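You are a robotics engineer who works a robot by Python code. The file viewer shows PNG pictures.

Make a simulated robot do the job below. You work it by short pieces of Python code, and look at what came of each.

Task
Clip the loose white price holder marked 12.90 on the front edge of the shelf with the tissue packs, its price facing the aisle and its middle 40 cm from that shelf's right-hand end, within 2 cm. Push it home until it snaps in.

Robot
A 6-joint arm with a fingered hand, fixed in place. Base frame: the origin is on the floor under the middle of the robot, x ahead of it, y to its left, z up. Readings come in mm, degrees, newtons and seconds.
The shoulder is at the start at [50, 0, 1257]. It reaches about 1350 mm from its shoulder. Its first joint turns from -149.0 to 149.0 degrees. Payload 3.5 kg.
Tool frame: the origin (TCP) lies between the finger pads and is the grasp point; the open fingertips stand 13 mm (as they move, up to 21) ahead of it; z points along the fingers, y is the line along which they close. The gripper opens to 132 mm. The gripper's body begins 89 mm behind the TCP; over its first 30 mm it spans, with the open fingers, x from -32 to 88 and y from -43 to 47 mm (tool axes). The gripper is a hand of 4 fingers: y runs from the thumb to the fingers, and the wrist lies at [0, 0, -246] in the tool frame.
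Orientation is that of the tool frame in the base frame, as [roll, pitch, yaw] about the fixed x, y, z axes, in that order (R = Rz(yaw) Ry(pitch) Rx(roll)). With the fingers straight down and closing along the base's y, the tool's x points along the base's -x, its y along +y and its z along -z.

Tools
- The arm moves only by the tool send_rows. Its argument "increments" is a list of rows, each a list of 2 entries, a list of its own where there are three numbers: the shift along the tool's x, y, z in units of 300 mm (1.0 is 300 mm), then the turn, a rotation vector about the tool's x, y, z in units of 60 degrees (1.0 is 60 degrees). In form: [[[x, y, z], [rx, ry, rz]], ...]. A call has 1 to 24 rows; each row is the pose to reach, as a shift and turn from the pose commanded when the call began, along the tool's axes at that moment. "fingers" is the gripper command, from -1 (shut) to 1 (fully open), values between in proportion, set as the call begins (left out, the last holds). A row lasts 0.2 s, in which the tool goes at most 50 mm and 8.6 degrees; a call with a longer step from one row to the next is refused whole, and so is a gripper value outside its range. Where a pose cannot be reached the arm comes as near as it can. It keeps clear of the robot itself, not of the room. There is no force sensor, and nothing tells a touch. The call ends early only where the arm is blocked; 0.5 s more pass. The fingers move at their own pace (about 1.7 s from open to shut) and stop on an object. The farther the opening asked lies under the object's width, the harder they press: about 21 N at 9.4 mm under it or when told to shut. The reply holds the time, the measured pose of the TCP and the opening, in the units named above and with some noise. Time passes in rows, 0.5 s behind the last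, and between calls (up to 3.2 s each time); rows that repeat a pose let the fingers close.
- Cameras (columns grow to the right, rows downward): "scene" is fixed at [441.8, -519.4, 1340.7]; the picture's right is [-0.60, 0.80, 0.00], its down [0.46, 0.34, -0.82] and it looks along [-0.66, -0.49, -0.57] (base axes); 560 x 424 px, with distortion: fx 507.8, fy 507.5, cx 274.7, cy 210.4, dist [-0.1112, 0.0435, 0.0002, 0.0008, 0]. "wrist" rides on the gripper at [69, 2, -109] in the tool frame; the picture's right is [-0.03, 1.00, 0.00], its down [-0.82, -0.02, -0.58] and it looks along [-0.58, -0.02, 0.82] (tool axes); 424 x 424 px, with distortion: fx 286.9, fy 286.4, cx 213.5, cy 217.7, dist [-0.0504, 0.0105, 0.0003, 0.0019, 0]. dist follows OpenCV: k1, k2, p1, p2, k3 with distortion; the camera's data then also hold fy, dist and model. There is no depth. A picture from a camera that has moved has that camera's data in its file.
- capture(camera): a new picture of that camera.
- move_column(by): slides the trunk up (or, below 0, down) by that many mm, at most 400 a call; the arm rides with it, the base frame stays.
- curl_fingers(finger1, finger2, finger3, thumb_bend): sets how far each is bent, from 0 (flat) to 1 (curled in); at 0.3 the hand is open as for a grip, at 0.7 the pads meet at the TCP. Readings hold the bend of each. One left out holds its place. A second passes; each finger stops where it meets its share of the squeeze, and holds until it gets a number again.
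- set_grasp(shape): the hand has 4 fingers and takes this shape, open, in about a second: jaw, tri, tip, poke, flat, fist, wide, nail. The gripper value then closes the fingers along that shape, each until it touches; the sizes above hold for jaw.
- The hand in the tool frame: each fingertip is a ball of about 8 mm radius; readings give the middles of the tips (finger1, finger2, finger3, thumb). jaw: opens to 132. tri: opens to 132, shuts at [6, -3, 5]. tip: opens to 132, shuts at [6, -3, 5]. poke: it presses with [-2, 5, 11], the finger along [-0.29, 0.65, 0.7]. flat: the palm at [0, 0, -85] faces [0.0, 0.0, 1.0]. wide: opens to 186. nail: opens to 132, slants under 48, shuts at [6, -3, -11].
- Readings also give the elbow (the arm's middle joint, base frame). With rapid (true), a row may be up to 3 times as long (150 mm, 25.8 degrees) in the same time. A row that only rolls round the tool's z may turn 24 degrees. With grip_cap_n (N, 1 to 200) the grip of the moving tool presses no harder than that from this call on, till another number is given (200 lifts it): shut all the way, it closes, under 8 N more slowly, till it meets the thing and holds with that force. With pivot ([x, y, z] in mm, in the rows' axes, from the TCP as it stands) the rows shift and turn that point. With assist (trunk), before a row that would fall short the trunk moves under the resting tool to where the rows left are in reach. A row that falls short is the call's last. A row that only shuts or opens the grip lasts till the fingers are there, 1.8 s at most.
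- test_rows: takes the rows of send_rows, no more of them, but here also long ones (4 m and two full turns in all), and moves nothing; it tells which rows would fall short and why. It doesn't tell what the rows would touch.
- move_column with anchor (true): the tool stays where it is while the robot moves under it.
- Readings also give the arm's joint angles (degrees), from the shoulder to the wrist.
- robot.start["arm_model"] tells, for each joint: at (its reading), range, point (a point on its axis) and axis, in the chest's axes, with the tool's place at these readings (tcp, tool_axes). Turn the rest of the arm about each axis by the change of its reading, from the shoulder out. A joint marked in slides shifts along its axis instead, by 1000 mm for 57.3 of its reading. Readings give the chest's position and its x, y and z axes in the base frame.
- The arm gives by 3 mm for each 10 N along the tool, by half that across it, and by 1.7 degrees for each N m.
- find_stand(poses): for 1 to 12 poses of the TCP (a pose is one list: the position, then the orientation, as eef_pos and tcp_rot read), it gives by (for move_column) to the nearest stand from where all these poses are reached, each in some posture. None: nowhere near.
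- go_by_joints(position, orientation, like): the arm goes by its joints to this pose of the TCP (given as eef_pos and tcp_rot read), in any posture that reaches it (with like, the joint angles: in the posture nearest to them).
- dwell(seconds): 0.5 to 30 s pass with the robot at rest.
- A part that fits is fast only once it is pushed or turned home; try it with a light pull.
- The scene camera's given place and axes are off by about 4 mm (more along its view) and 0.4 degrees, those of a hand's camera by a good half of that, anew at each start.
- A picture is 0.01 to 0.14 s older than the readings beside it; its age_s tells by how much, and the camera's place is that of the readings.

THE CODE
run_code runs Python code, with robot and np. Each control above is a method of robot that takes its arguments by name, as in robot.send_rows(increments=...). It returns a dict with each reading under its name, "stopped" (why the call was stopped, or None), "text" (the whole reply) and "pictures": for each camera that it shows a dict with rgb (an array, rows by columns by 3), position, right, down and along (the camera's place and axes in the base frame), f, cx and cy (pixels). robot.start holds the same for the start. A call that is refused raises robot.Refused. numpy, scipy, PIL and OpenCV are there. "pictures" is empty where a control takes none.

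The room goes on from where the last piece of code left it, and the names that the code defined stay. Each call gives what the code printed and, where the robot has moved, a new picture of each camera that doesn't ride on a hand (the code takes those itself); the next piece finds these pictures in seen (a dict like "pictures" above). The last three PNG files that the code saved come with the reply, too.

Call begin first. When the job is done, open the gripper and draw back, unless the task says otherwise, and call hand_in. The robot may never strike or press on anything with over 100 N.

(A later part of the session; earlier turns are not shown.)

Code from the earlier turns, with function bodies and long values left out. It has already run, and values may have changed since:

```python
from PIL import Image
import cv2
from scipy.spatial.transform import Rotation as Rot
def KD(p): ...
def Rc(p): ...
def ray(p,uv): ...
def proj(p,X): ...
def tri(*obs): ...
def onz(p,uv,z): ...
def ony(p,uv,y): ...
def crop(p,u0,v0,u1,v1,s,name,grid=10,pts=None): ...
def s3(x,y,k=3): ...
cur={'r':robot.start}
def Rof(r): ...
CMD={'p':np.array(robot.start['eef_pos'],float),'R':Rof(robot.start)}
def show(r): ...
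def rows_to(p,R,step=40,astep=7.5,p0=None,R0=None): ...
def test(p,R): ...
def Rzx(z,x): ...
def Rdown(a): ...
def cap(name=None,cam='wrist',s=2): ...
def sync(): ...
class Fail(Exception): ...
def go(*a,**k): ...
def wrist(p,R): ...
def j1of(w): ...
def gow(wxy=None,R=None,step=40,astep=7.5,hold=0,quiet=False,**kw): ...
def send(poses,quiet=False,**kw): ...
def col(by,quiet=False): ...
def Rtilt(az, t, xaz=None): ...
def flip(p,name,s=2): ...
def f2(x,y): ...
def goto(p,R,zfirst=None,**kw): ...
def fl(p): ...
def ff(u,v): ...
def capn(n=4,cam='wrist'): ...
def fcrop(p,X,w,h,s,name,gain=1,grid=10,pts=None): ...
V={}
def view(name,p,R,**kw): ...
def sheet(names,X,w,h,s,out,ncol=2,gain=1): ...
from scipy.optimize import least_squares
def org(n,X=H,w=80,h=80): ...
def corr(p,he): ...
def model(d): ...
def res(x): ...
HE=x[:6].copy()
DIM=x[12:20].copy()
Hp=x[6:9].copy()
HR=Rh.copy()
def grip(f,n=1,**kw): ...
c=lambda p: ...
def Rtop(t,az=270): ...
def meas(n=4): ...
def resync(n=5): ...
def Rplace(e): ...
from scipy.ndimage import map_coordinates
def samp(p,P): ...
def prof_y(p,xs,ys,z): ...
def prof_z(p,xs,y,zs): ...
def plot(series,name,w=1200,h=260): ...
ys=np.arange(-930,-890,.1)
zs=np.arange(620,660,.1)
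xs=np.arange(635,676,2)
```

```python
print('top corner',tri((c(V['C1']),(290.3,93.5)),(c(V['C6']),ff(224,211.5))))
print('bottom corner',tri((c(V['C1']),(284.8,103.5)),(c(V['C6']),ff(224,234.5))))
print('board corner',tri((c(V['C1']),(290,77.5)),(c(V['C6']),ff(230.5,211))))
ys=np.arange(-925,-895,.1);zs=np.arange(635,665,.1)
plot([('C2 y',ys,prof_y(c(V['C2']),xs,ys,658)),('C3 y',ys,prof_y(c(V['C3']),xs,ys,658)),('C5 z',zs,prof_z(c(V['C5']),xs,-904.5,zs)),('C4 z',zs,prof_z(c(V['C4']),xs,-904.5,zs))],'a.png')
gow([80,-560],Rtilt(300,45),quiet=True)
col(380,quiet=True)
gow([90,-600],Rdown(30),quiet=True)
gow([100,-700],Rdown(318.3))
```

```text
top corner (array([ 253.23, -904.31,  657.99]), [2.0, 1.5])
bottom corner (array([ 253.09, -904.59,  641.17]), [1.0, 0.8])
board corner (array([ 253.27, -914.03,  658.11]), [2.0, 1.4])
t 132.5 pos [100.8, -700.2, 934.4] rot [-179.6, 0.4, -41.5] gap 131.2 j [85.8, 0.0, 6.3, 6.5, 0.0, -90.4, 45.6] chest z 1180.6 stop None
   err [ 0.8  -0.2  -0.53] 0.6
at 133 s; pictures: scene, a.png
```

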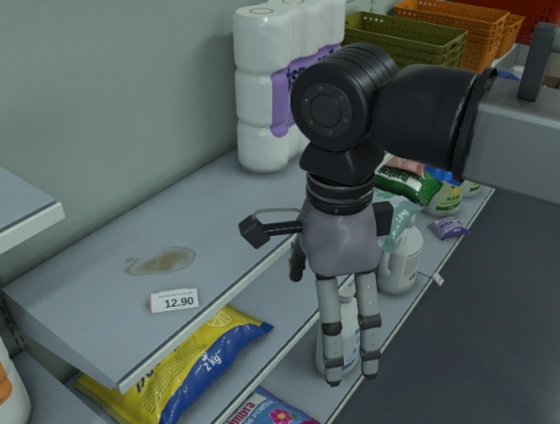

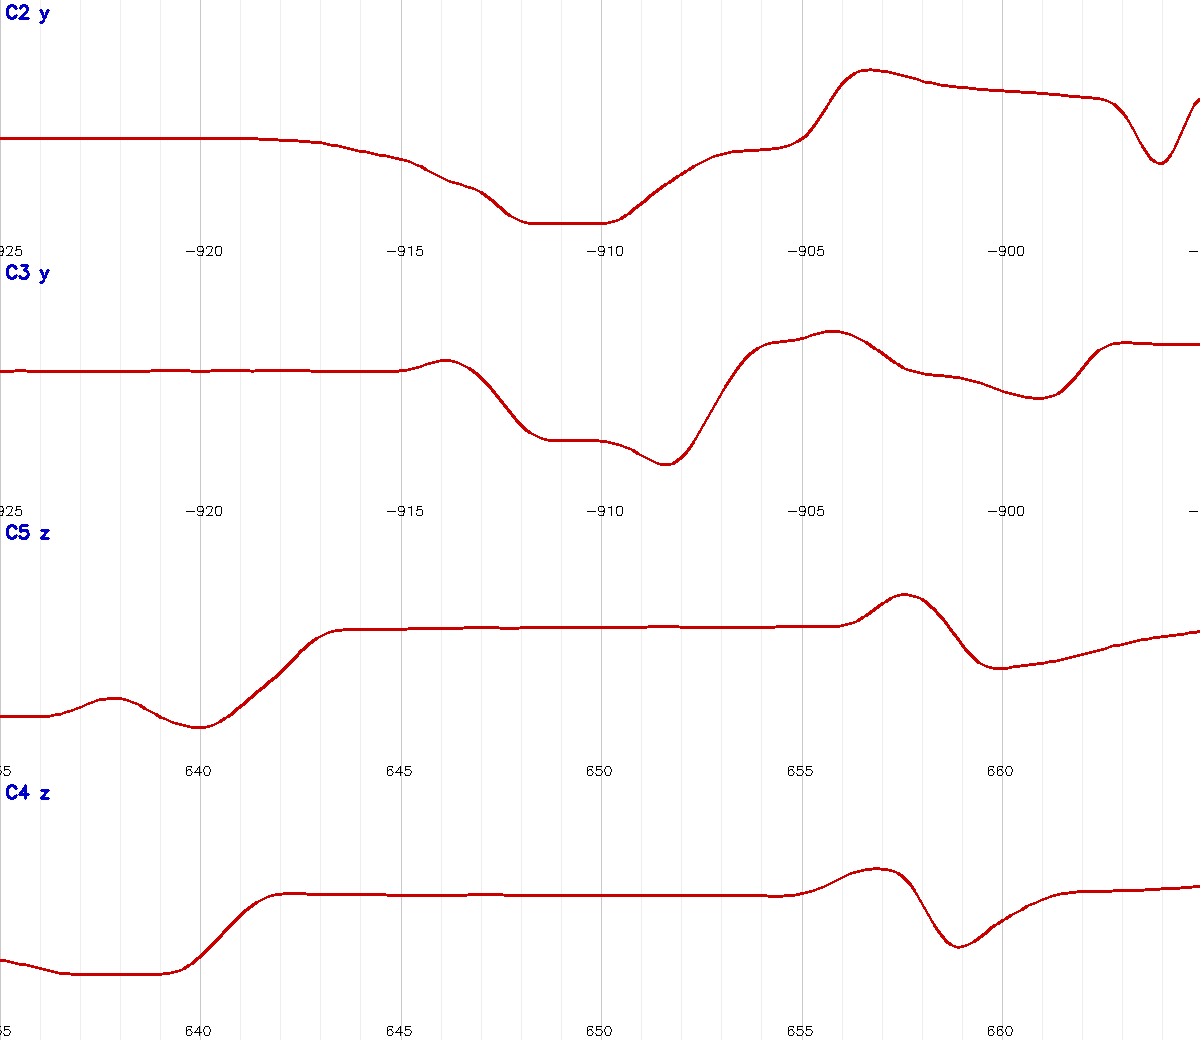

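```python
robot.set_grasp(shape='nail');grip(-0.32)
G=np.array([102.2,-956.2]);RG=Rdown(318.3)
gow(G,RG,quiet=True)
col(-95,quiet=True)
resync(6)
gow(G,RG,quiet=True)
p,R=meas(6);print(p,Rot.from_matrix(R@RG.T).as_rotvec(degrees=True),cur['tips'],cur['r']['finger_gap'])
V['D1']=capn(4)
def hpts(Hp,HR): return np.array([Hp+HR@v for v in model(DIM).values()])
tips=p+cur['tips']@R.T
crop(c(V['D1']),110,80,330,290,5,'a.png',grid=20,pts=np.vstack([hpts(Hp,HR),tips]))
```

```text
resync [ 1.2  -1.8  -0.93] [0.49 0.1  0.3 ]
[ 101.72 -955.2   839.6 ] [-0.06 -0.22 -0.2 ] [[ 17.6  30.5 -10.5]
 [-17.8  31.4 -10.8]
 [-18.2 -31.3 -10.6]
 [ 18.1 -29.8 -10.4]] 44.2
at 146 s; pictures: scene, a.png
```

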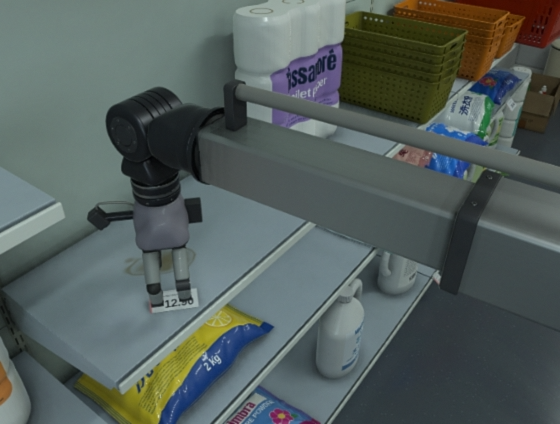

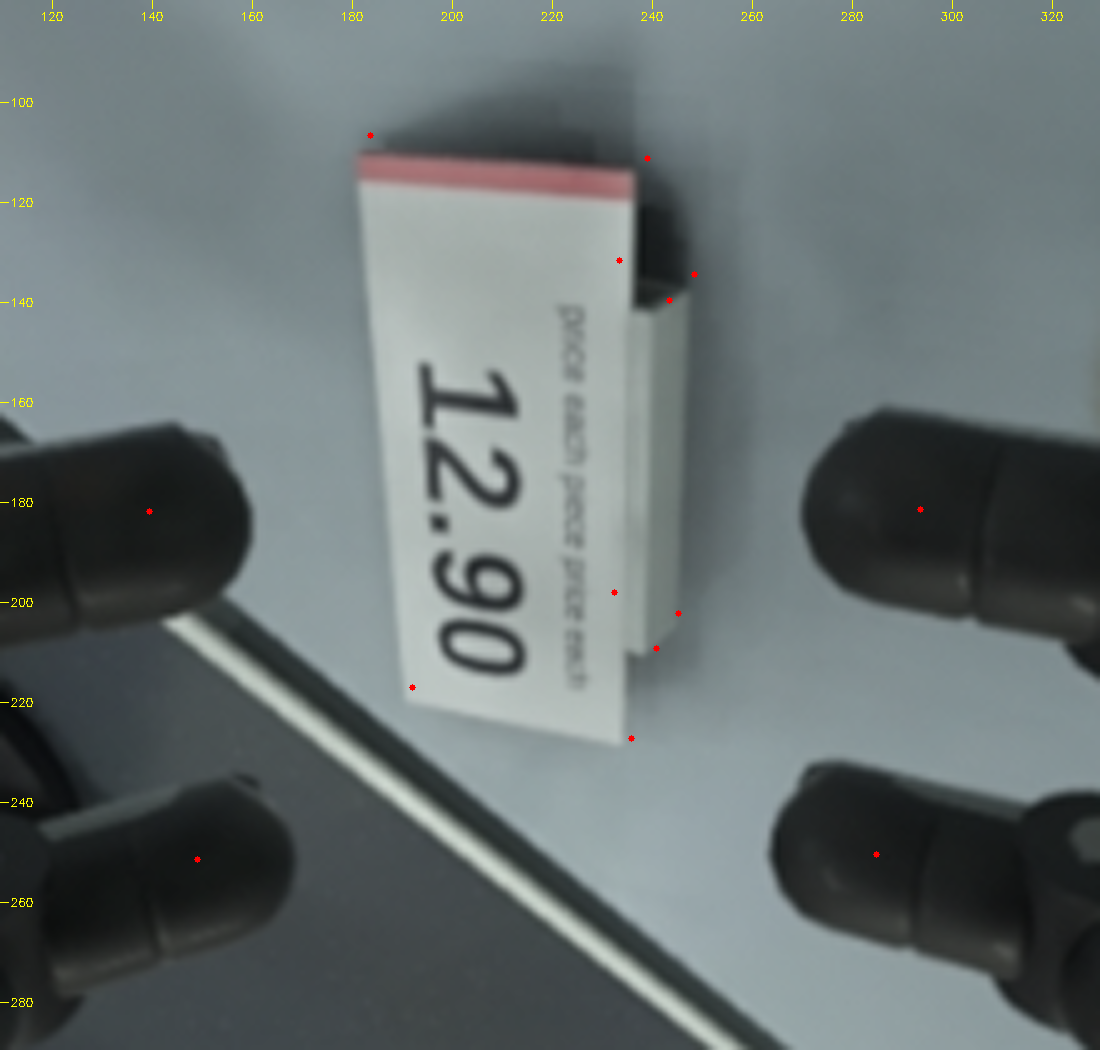

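```python
st=robot.start;pw=st['pictures']['wrist'];Rs=Rof(st)
CT=dict(pw,position=Rs.T@(pw['position']-np.array(st['eef_pos'])),right=Rs.T@pw['right'],down=Rs.T@pw['down'],along=Rs.T@pw['along'])
print(CT['position'],CT['right'],CT['along'])
def tcam(p): return dict(corr(CT,HE),rgb=p['rgb'])     # camera in tool frame
def toolpose(p):
    R=Rc(p)@Rc(CT).T;return np.array(p['position'])-R@CT['position'],R
def pnp(cam,obs,p0,R0):
    M=model(DIM)
    def r(x):
        R=Rot.from_rotvec(x[3:]).as_matrix()@R0
        return np.concatenate([proj(cam,p0+x[:3]+R@M[k])[0]-uv for k,uv in obs.items()])
    s=least_squares(r,np.zeros(6));return p0+s.x[:3],Rot.from_rotvec(s.x[3:]).as_matrix()@R0,np.sqrt(np.mean(s.fun**2))
def px(x,y,u0,v0,s): return (u0+(x+.5)/s-.5,v0+(y+.5)/s-.5)
ob={k:px(*v,110,80,5) for k,v in dict(BL=(357,151),TL=(635,172),TR=(623,746),BR=(404,700),FL=(654,310),FR=(642,654),KL=(690,290),KR=(680,626)).items()}
tp,tR=toolpose(V['D1']);print(tp,p)
hp,hR,e=pnp(tcam(V['D1']),ob,tR.T@(Hp-tp),tR.T@HR);print(hp,hR,e,sep='\n')
for k,v in model(DIM).items():print(k,hp+hR@v)
```

```text
[  68.4    0.6 -108.4] [-0.03  1.   -0.  ] [-0.58 -0.01  0.82]
[ 101.82 -955.45  840.61] [ 101.72 -955.2   839.6 ]
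[-0.6  -3.32 33.53]
[[-1.    0.01  0.  ]
 [ 0.01  0.92 -0.39]
 [-0.01 -0.39 -0.92]]
0.7984342829217677
TL [33.3   9.88 28.04]
TR [-34.19  10.46  27.55]
BL [ 32.99 -17.09  39.52]
BR [-34.51 -16.51  39.03]
FL [19.95 12.45 27.  ]
FR [-20.78  12.8   26.7 ]
KL [19.92 15.62 34.42]
KR [-20.81  15.97  34.12]
LR [-20.91   8.61  39.22]
LL [19.82  8.26 39.52]
at 146 s; pictures: none, as the robot has not moved
```

```python
w=wrist(CMD['p'],CMD['R'])+CMD['R']@[-.6,-.5,0]
gow(w,quiet=True)
col(-33,quiet=True)
for dz in (0,-3,-2,-2,-1.5):
    if dz:col(dz,quiet=True)
    p,R=meas(5);print(CMD['p'][2].round(1),p,cur['r']['chest position'][2],'tips z',cur['tips'][:,2],'y',cur['tips'][:,1])
    if cur['tips'][:,2].mean()<-11.4: break
V['D2']=capn(3)
q=V['D2'];crop(dict(q,rgb=np.clip((q['rgb']/255.)**.7*280,0,255).astype(np.uint8)),110,120,330,310,5,'a.png',grid=20)
```

```text
806.0 [ 102.5 -954.3  807. ] 1053.4 tips z [-10.5 -10.8 -10.6 -10.4] y [ 30.5  31.4 -31.3 -29.8]
803.0 [ 101.5 -956.1  803.5] 1050.0 tips z [-10.5 -10.8 -10.6 -10.4] y [ 30.5  31.4 -31.3 -29.8]
801.0 [ 101.8  -954.42  802.6 ] 1048.2 tips z [-10.5 -10.8 -10.6 -10.4] y [ 30.5  31.4 -31.3 -29.8]
799.0 [ 101.9 -954.4  799.1] 1045.8 tips z [-10.5 -10.8 -10.6 -10.4] y [ 30.5  31.4 -31.3 -29.8]
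797.5 [ 101.6 -953.3  798.9] 1044.4 tips z [-10.5 -10.8 -10.6 -10.4] y [ 30.5  31.4 -31.3 -29.8]
at 162 s; pictures: scene, a.png
```

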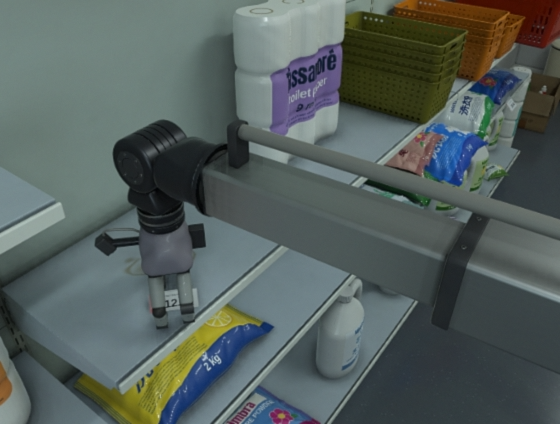

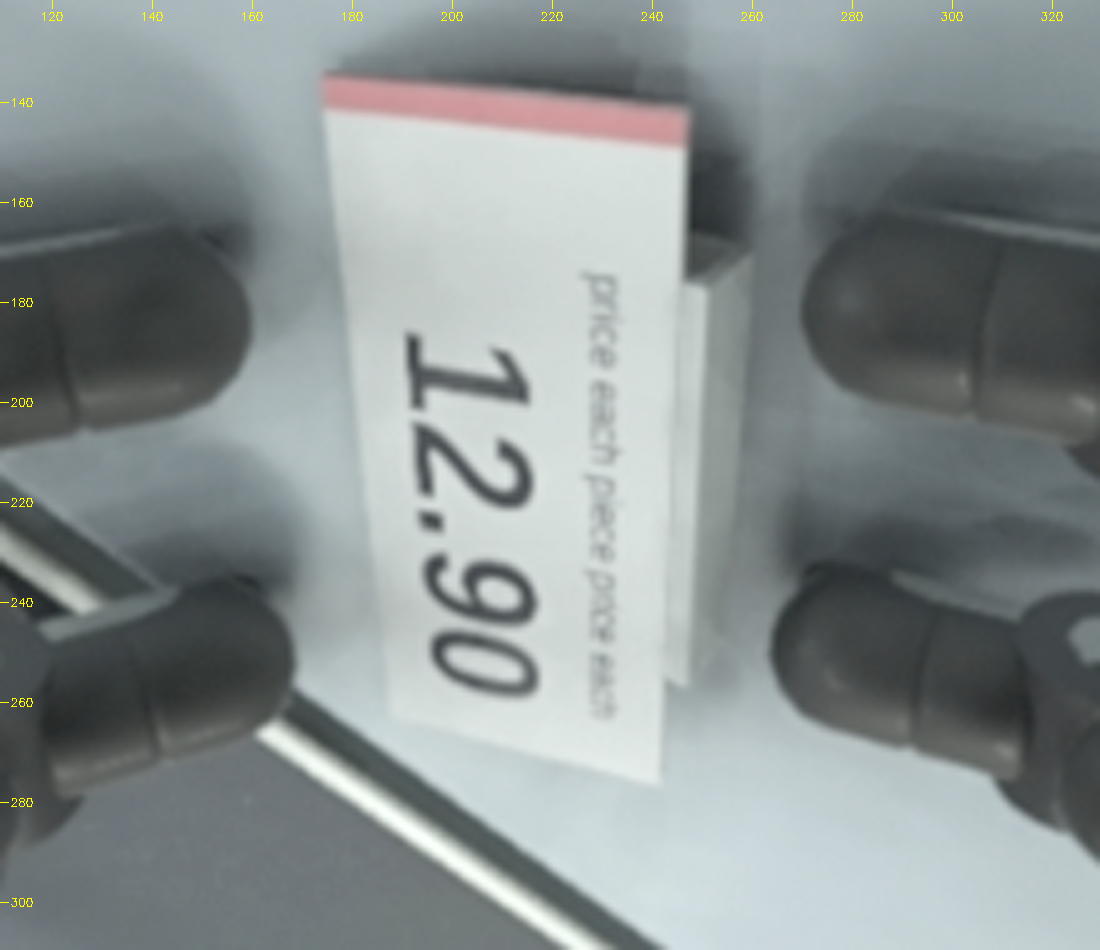

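```python
ob={k:px(*v,110,120,5) for k,v in dict(BL=(322,72),TL=(690,106),TR=(660,784),BR=(388,716),FL=(709,283),FR=(688,687),KL=(754,253)).items()}
hp,hR,e=pnp(tcam(V['D2']),ob,hp-[0,0,42],hR);print(hp,hR,e,sep='\n')
for k,v in model(DIM).items():print(k,hp+hR@v)
def shiftof(a,b,box):
    u0,v0,u1,v1=box
    A=a['rgb'][v0:v1,u0:u1].astype(np.float32).mean(2);B=b['rgb'][v0:v1,u0:u1].astype(np.float32).mean(2)
    M=np.eye(2,3,dtype=np.float32)
    try: cc,M=cv2.findTransformECC(A,B,M,cv2.MOTION_TRANSLATION,(3,100,1e-5),None,1);return M[:,2].round(2),round(cc,2)
    except Exception as e: return None
last=V['D2']
for dz in (-1.5,-1.5):
    r=col(dz,quiet=True);q=capn(2)
    print(CMD['p'][2].round(1),r['eef_pos'],r['fingertips'],'holder shift',shiftof(last,q,(185,175,235,265)));last=q
V['D3']=q
crop(dict(q,rgb=np.clip((q['rgb']/255.)**.7*280,0,255).astype(np.uint8)),110,120,330,310,5,'a.png',grid=20)
```

```text
[ 0.09 -1.96 -5.76]
[[-1.    0.01  0.01]
 [ 0.    0.93 -0.37]
 [-0.01 -0.37 -0.93]]
0.9614670483764418
TL [ 33.96  11.55 -10.69]
TR [-33.53  11.78 -11.63]
BL [ 33.72 -15.7    0.11]
BR [-33.77 -15.47  -0.82]
FL [ 20.6   14.08 -11.77]
FR [-20.13  14.22 -12.33]
KL [20.51 17.06 -4.26]
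KR [-20.22  17.2   -4.83]
LR [-20.32   9.72   0.08]
LL [20.41  9.58  0.65]
796.0 [100.5, -953.8, 797.1] [[17.6, 30.5, -10.5], [-17.8, 31.4, -10.8], [-18.2, -31.3, -10.6], [18.0, -29.6, -10.6]] holder shift (array([0.19, 1.47], dtype=float32), 0.96)
794.5 [100.3, -953.9, 796.7] [[17.6, 30.5, -10.5], [-17.8, 31.4, -10.8], [-17.6, -30.3, -11.6], [17.4, -31.5, -10.3]] holder shift (array([-0.41,  0.35], dtype=float32), 0.94)
at 164 s; pictures: scene, a.png
```

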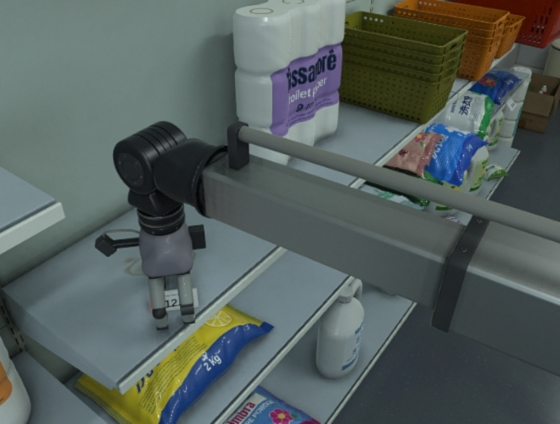

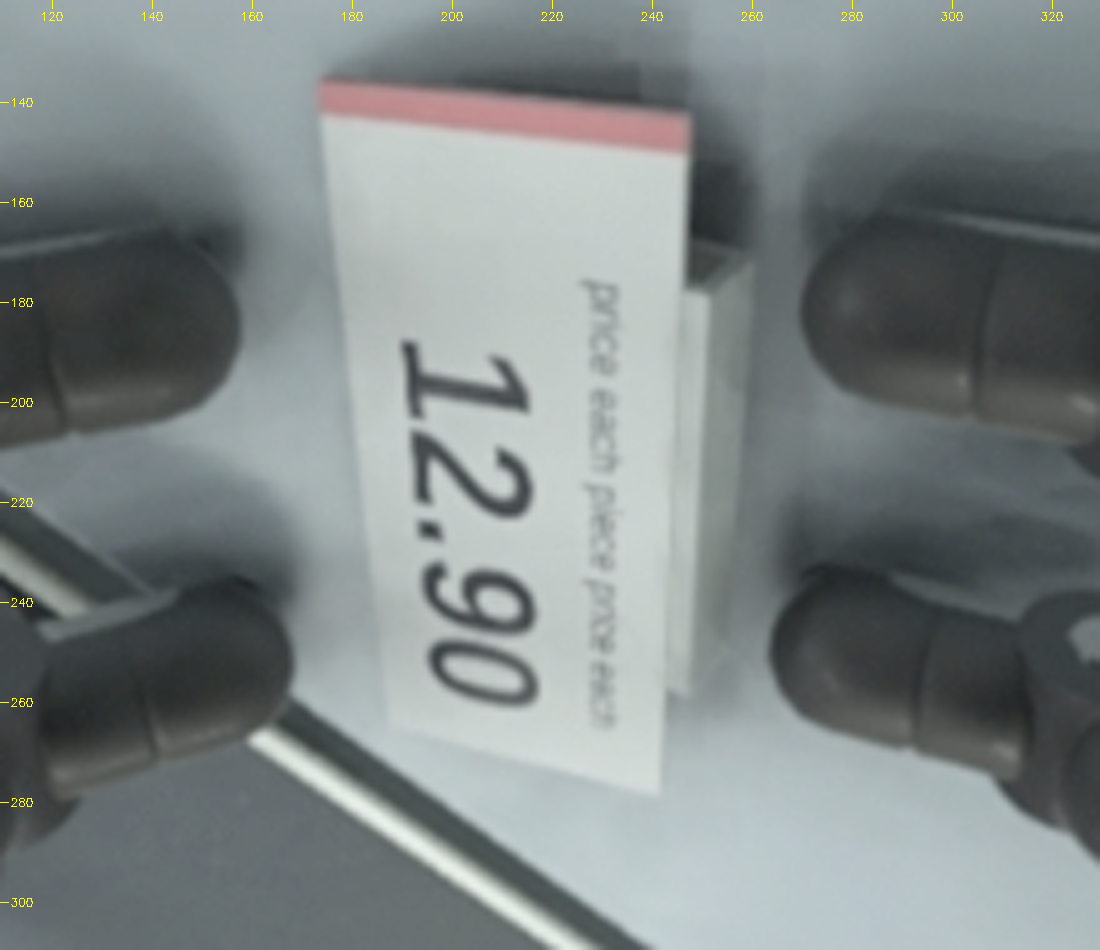

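```python
r=grip(-1,n=10,grip_cap_n=5);print(r['text'])
def wv(name,out='a.png',box=(110,110,330,310),s=5,g=.7,pts=None,n=3):
    q=V[name]=capn(n)
    crop(dict(tcam(q),rgb=np.clip((q['rgb']/255.)**g*270,0,255).astype(np.uint8)),*box,s,out,grid=20,pts=pts);return q
wv('D4')
```

```text
t: 166.0
eef_pos: [101.1, -953.7, 796.5]
tcp_rot: [-179.9, -0.3, -41.8]
finger_gap: 31.2
shape: nail
bend: [0.67, 0.67, 0.66, 0.49]
fingertips: [[18.3, 22.4, -11.9], [-17.6, 22.4, -12.7], [-17.6, -22.5, -12.1], [18.3, -23.9, -12.2]]
joint angles: [86.9, 0.0, 13.5, 13.7, 0.2, -90.0, 44.9]
elbow: [96.0, -853.5, 1041.1]
joints allow a turn about the tool's z of: [120.0, -210.0]
trunk travel left (down, up): [-706.0, 264.0]
chest position: [-0.4, 1.4, 1040.9]
chest axes: [[1.0, 0.0, 0.0001], [0.0, 1.0, -0.0011], [-0.0001, 0.0011, 1.0]]
at 166 s; pictures: scene, a.png
```

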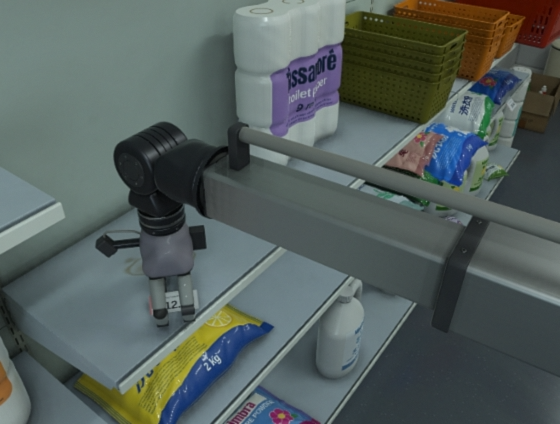

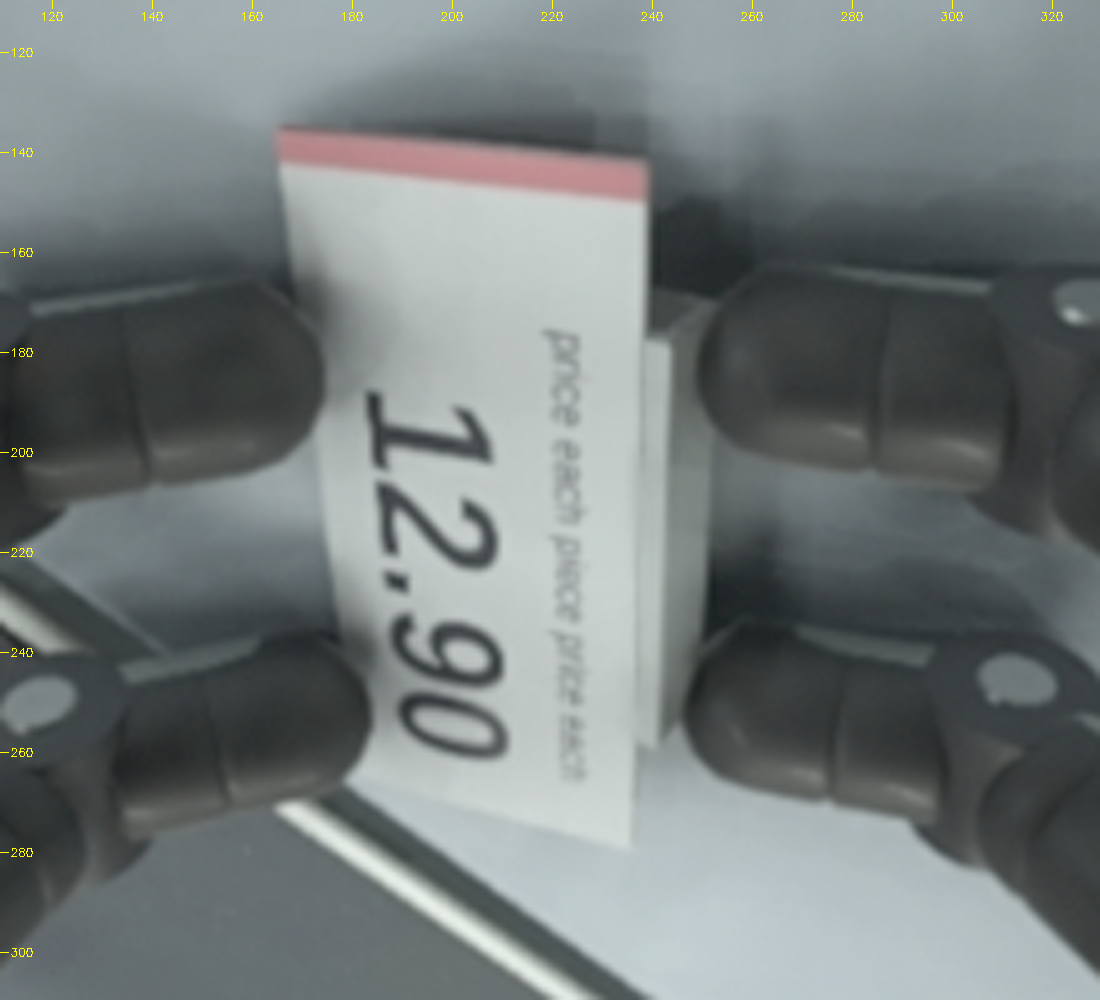

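```python
r=col(5,quiet=True);print(r['finger_gap'],r['fingertips'])
r=col(7,quiet=True);print(r['finger_gap'],r['fingertips'])
r=robot.dwell(seconds=1.5);print(r['finger_gap'],r['fingertips'])
wv('D5')
crop(capn(3,'scene'),130,260,230,340,10,'b.png')
```

```text
29.9 [[18.3, 22.4, -11.9], [-17.6, 22.4, -12.7], [-18.1, -22.7, -12.1], [18.0, -24.4, -11.1]]
29.9 [[18.3, 22.4, -11.9], [-17.6, 22.4, -12.7], [-18.1, -22.7, -12.1], [18.0, -24.4, -11.1]]
29.9 [[18.7, 21.8, -11.3], [-17.5, 21.7, -11.2], [-18.1, -22.7, -12.1], [18.5, -22.8, -11.2]]
at 169 s; pictures: scene, a.png, b.png
```

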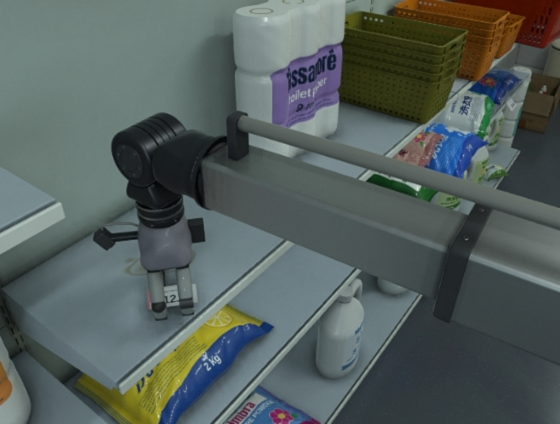

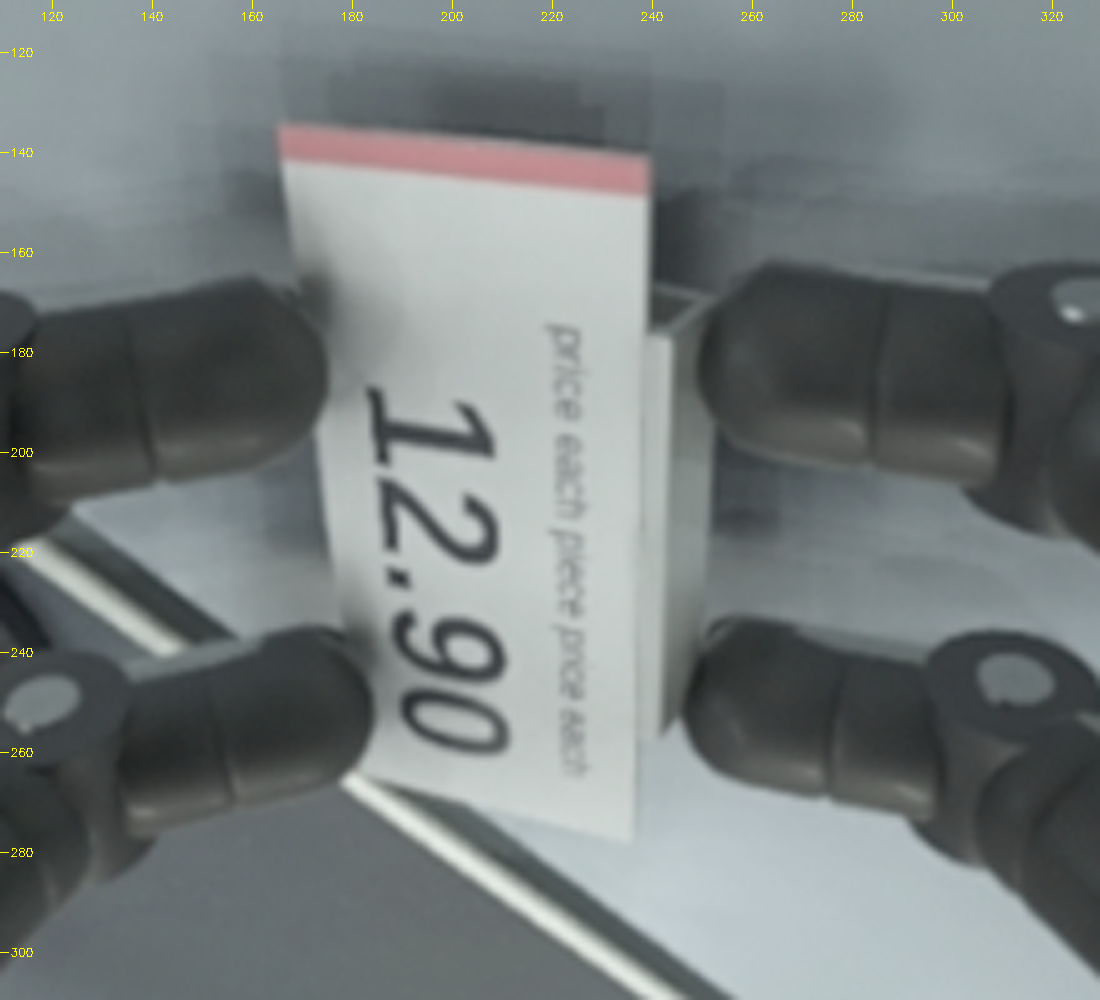

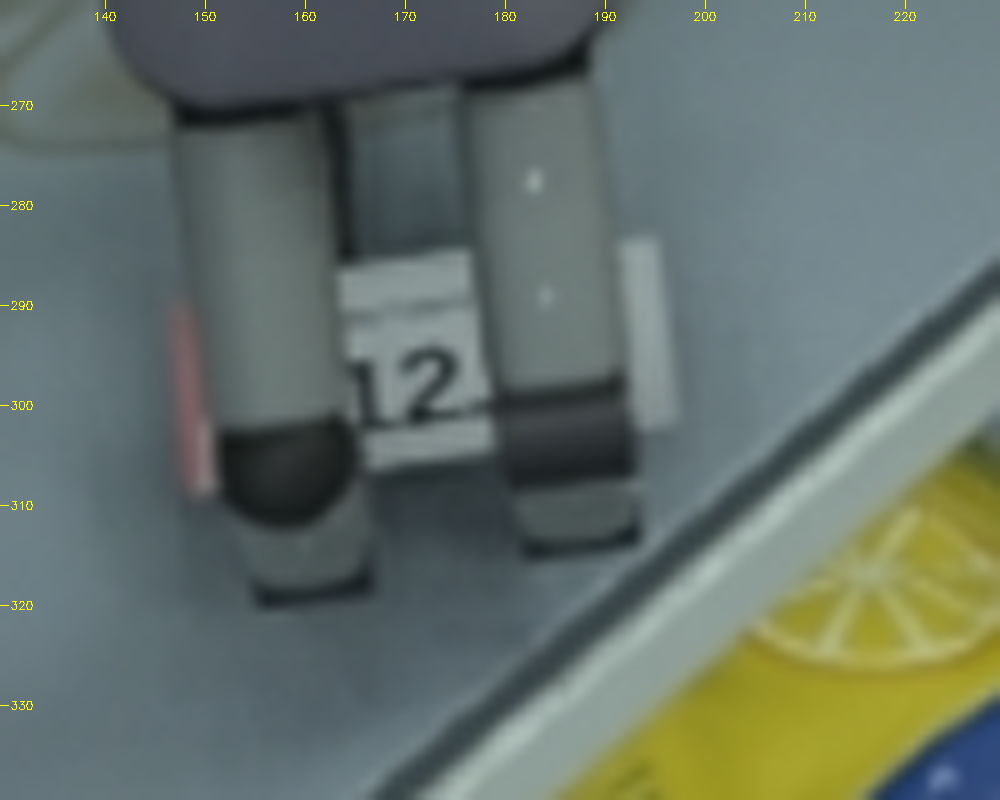

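```python
r=grip(-1,n=6,grip_cap_n=9);print(r['finger_gap'],r['fingertips'])
r=robot.dwell(seconds=2);print(r['finger_gap'],r['fingertips'])
q=wv('D6');print(shiftof(V['D5'],q,(178,170,232,265)))
r=robot.dwell(seconds=6);print(r['finger_gap'],r['fingertips'])
q2=capn(3);print(shiftof(q,q2,(178,170,232,265)))
```

```text
28.9 [[17.7, 20.5, -11.4], [-18.6, 21.0, -11.7], [-18.1, -22.7, -12.1], [18.5, -22.8, -11.2]]
28.9 [[17.7, 20.5, -11.4], [-18.6, 21.0, -11.7], [-18.1, -22.7, -12.1], [18.5, -22.8, -11.2]]
(array([ 0.06, -0.3 ], dtype=float32), 0.99)
29.0 [[17.8, 21.4, -10.0], [-17.3, 22.3, -11.2], [-17.9, -23.2, -11.7], [18.5, -22.8, -11.2]]
(array([0.95, 0.27], dtype=float32), 0.99)
at 178 s; pictures: scene, a.png
```

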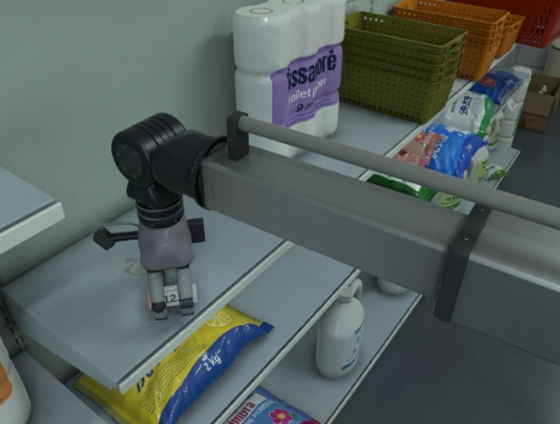

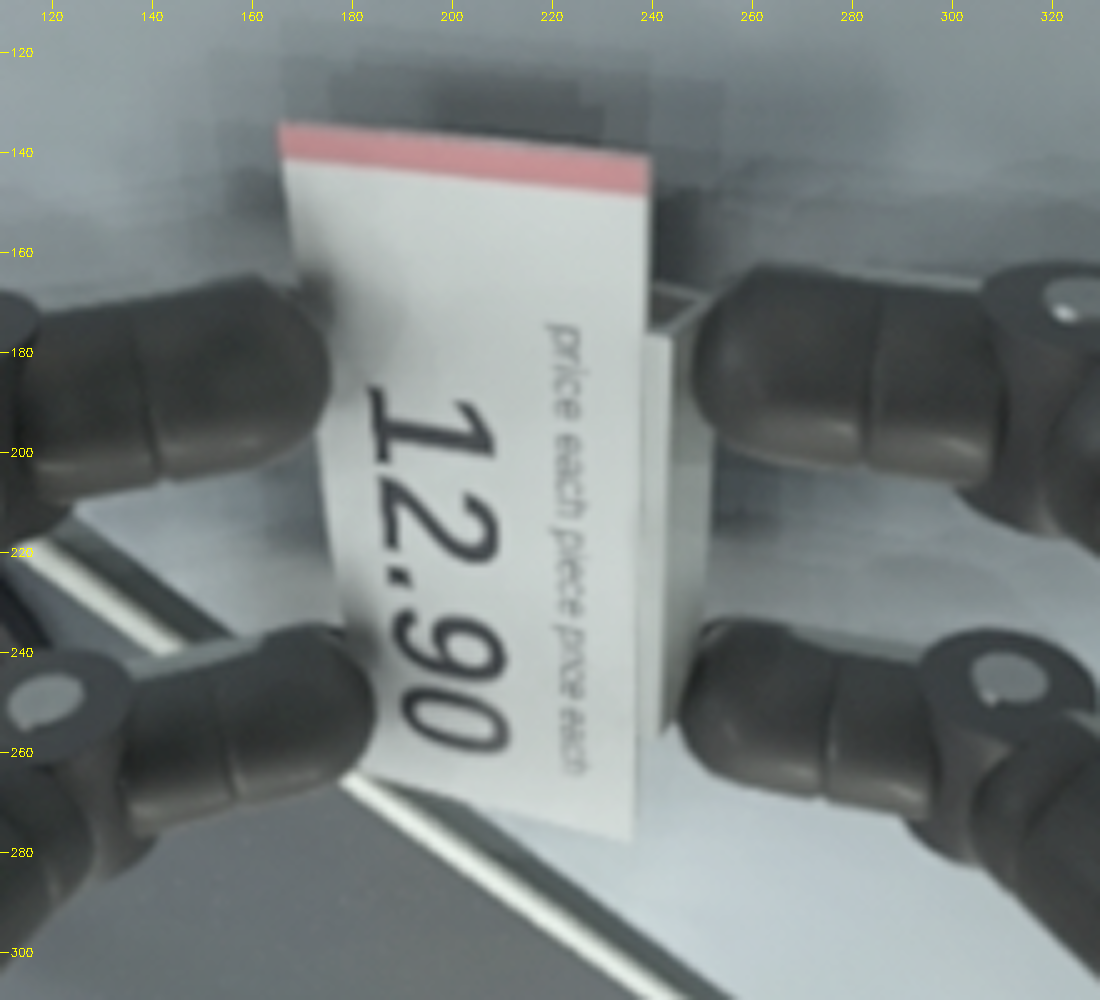

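```python
last=q2
for i in range(3):
    r=robot.dwell(seconds=8);q=capn(2);print(r['finger_gap'],r['fingertips'],shiftof(last,q,(180,170,232,265)),shiftof(last,q,(160,125,250,160)));last=q
wv('D7')
```

```text
29.0 [[17.3, 20.8, -10.2], [-18.3, 20.2, -10.9], [-18.5, -23.2, -11.1], [18.5, -22.8, -11.2]] (array([-0.61, -0.14], dtype=float32), 0.99) (array([-0.92,  0.22], dtype=float32), 0.99)
29.0 [[17.3, 20.8, -10.2], [-18.3, 20.2, -10.9], [-18.5, -23.2, -11.1], [18.5, -22.8, -11.2]] (array([0., 0.], dtype=float32), 1.0) (array([-0., -0.], dtype=float32), 1.0)
28.6 [[17.3, 20.8, -10.2], [-18.4, 22.0, -11.6], [-17.4, -23.2, -11.6], [18.5, -22.8, -11.2]] (array([ 0.6 , -0.15], dtype=float32), 0.99) (array([ 0.81, -0.87], dtype=float32), 1.0)
at 202 s; pictures: scene, a.png
```

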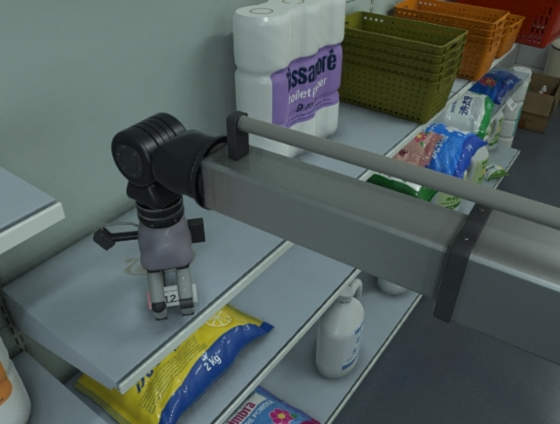

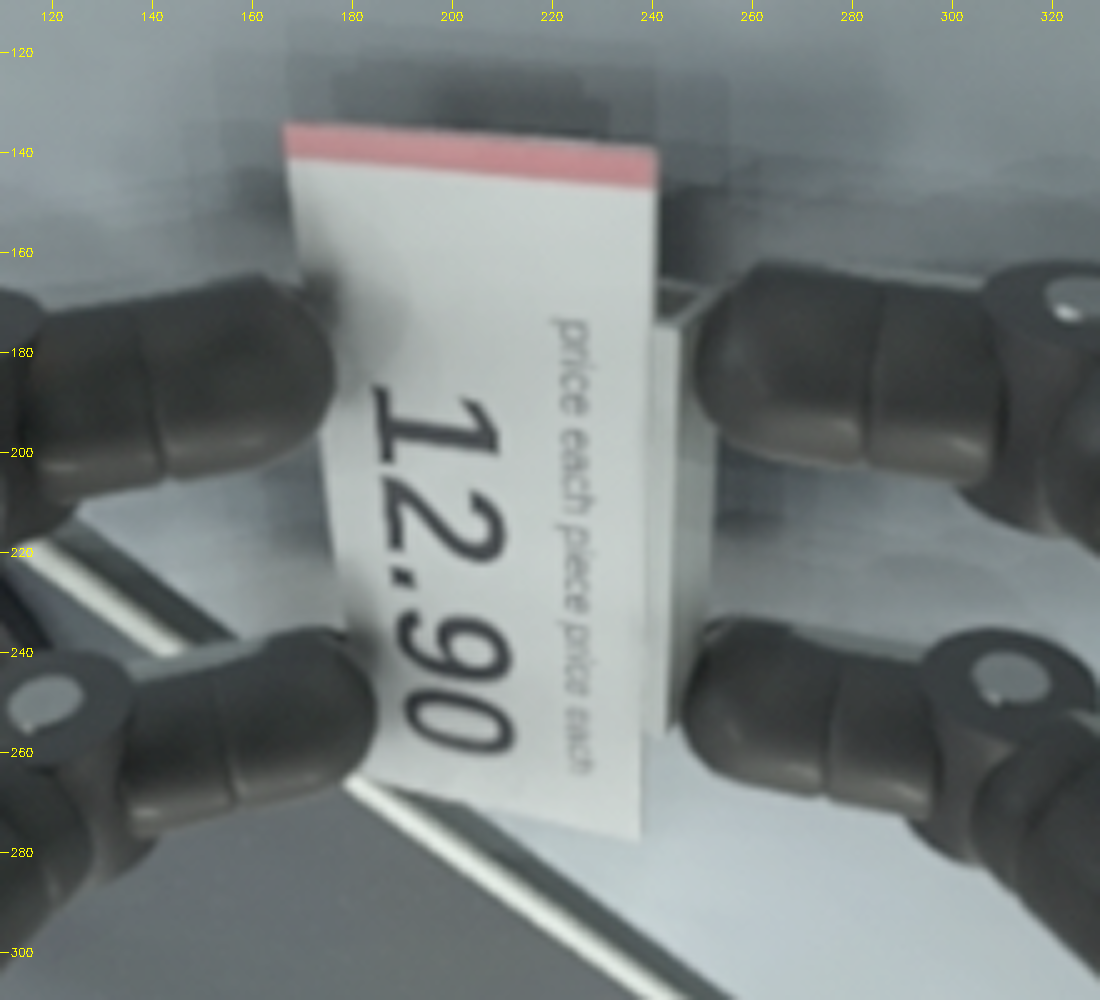

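```python
def chk(tag=''):
    q=capn(1);print(tag,cur['r']['finger_gap'],shiftof(V['D7'],q,(180,170,232,265)),shiftof(V['D7'],q,(190,125,236,160)));return q
col(25,quiet=True)
gow([90,-975],Rdown(360),step=20,astep=5,quiet=True);chk()
gow(wrist([90,-975,0],Rplace(55)),Rplace(55),step=20,astep=5,quiet=True);chk()
col(-25,quiet=True)
gow(wrist([90,-975,0],Rplace(22)),Rplace(22),step=20,astep=5);chk()
wv('D8')
```

```text
28.6 (array([-0.63,  2.07], dtype=float32), 0.69) (array([18.51,  1.64], dtype=float32), 0.97)
 28.8 (array([-0.01,  0.14], dtype=float32), 0.89) (array([-31.03,   5.7 ], dtype=float32), 0.91)
t 212.3 pos [89.1, -973.0, 962.0] rot [111.5, 0.1, -0.2] gap 23.8 j [86.9, 0.0, 7.5, 7.7, -8.2, -21.6, 8.8] chest z 1051.9 stop None
   err [-0.9   2.    1.41] 0.55
 23.8 (array([-5.45, -0.31], dtype=float32), 0.85) (array([-2.65,  9.21], dtype=float32), 0.75)
at 212 s; pictures: scene, a.png
```

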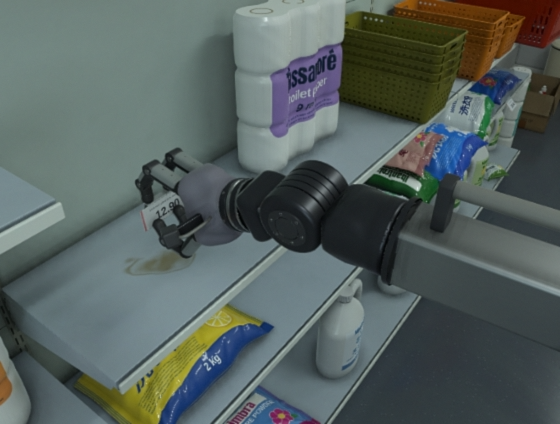

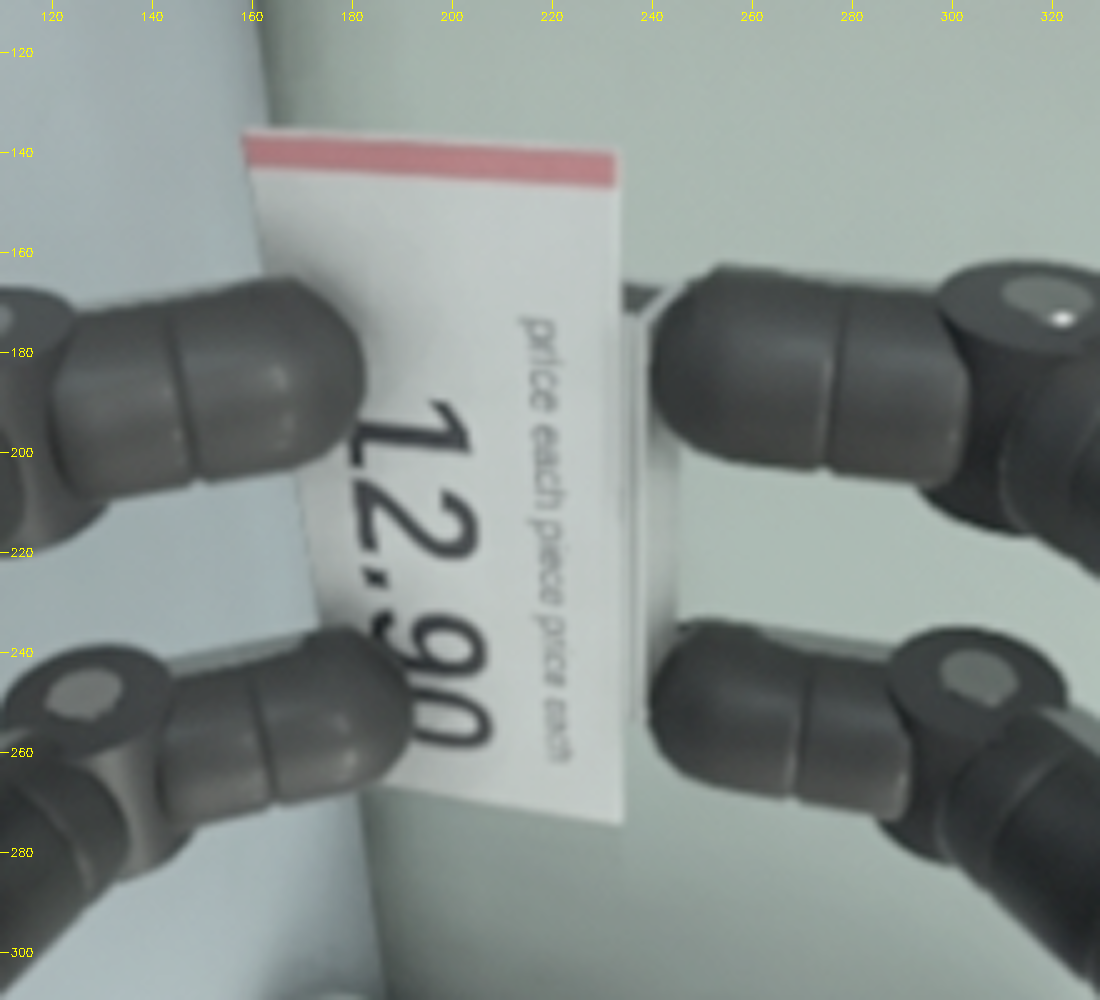

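```python
print(cur['r']['fingertips'])
ob={k:px(*v,110,110,5) for k,v in dict(BL=(242,134),TL=(617,153),TR=(624,823),FL=(643,319),FR=(643,727)).items()}
def pnp2(cam,obs,lines,p0,R0):
    M=model(DIM)
    def r(x):
        R=Rot.from_rotvec(x[3:]).as_matrix()@R0;P=lambda k:p0+x[:3]+R@M[k]
        out=[proj(cam,P(k))[0]-uv for k,uv in obs.items()]
        for (a,b),uv in lines:
            o,d=ray(cam,uv);n=np.cross(P(a)-o,P(b)-o);out.append([287*d@n/np.linalg.norm(n)])
        return np.concatenate(out)
    s=least_squares(r,np.zeros(6));return p0+s.x[:3],Rot.from_rotvec(s.x[3:]).as_matrix()@R0,np.sqrt(np.mean(s.fun**2))
ln=[(('BL','BR'),px(268,275,110,110,5)),(('BL','BR'),px(318,620,110,110,5)),(('BR','TR'),px(400,789,110,110,5))]
hp,hR,e=pnp2(tcam(V['D8']),ob,ln,hp,hR);print(hp,hR,e,sep='\n')
for k,v in model(DIM).items():print(k,hp+hR@v)
r=robot.dwell(seconds=5);q=wv('D9',pts=hpts(hp,hR));print(r['finger_gap'],r['fingertips'],shiftof(V['D8'],q,(185,170,230,265)))
crop(capn(3,'scene'),125,145,225,265,8,'b.png')
```

```text
[[18.7, 18.0, -12.1], [-18.2, 19.7, -11.8], [-17.6, -18.9, -10.7], [18.5, -20.1, -10.8]]
[-0.43 -6.97 -5.05]
[[-1.    0.03  0.02]
 [ 0.03  0.96 -0.27]
 [-0.03 -0.26 -0.96]]
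0.5924015828200061
TL [33.79  6.25 -8.  ]
TR [-33.66   8.08  -9.87]
BL [ 32.81 -22.01  -0.24]
BR [-34.64 -20.18  -2.11]
FL [20.5   9.17 -8.98]
FR [-20.2   10.28 -10.11]
KL [20.34 11.31 -1.2 ]
KR [-20.36  12.42  -2.32]
LR [-20.69   4.45   1.74]
LL [20.01  3.35  2.87]
23.8 [[18.7, 18.0, -12.1], [-18.2, 19.7, -11.8], [-17.6, -18.9, -10.7], [18.5, -20.1, -10.8]] (array([-0.01, -0.01], dtype=float32), 1.0)
at 217 s; pictures: scene, a.png, b.png
```

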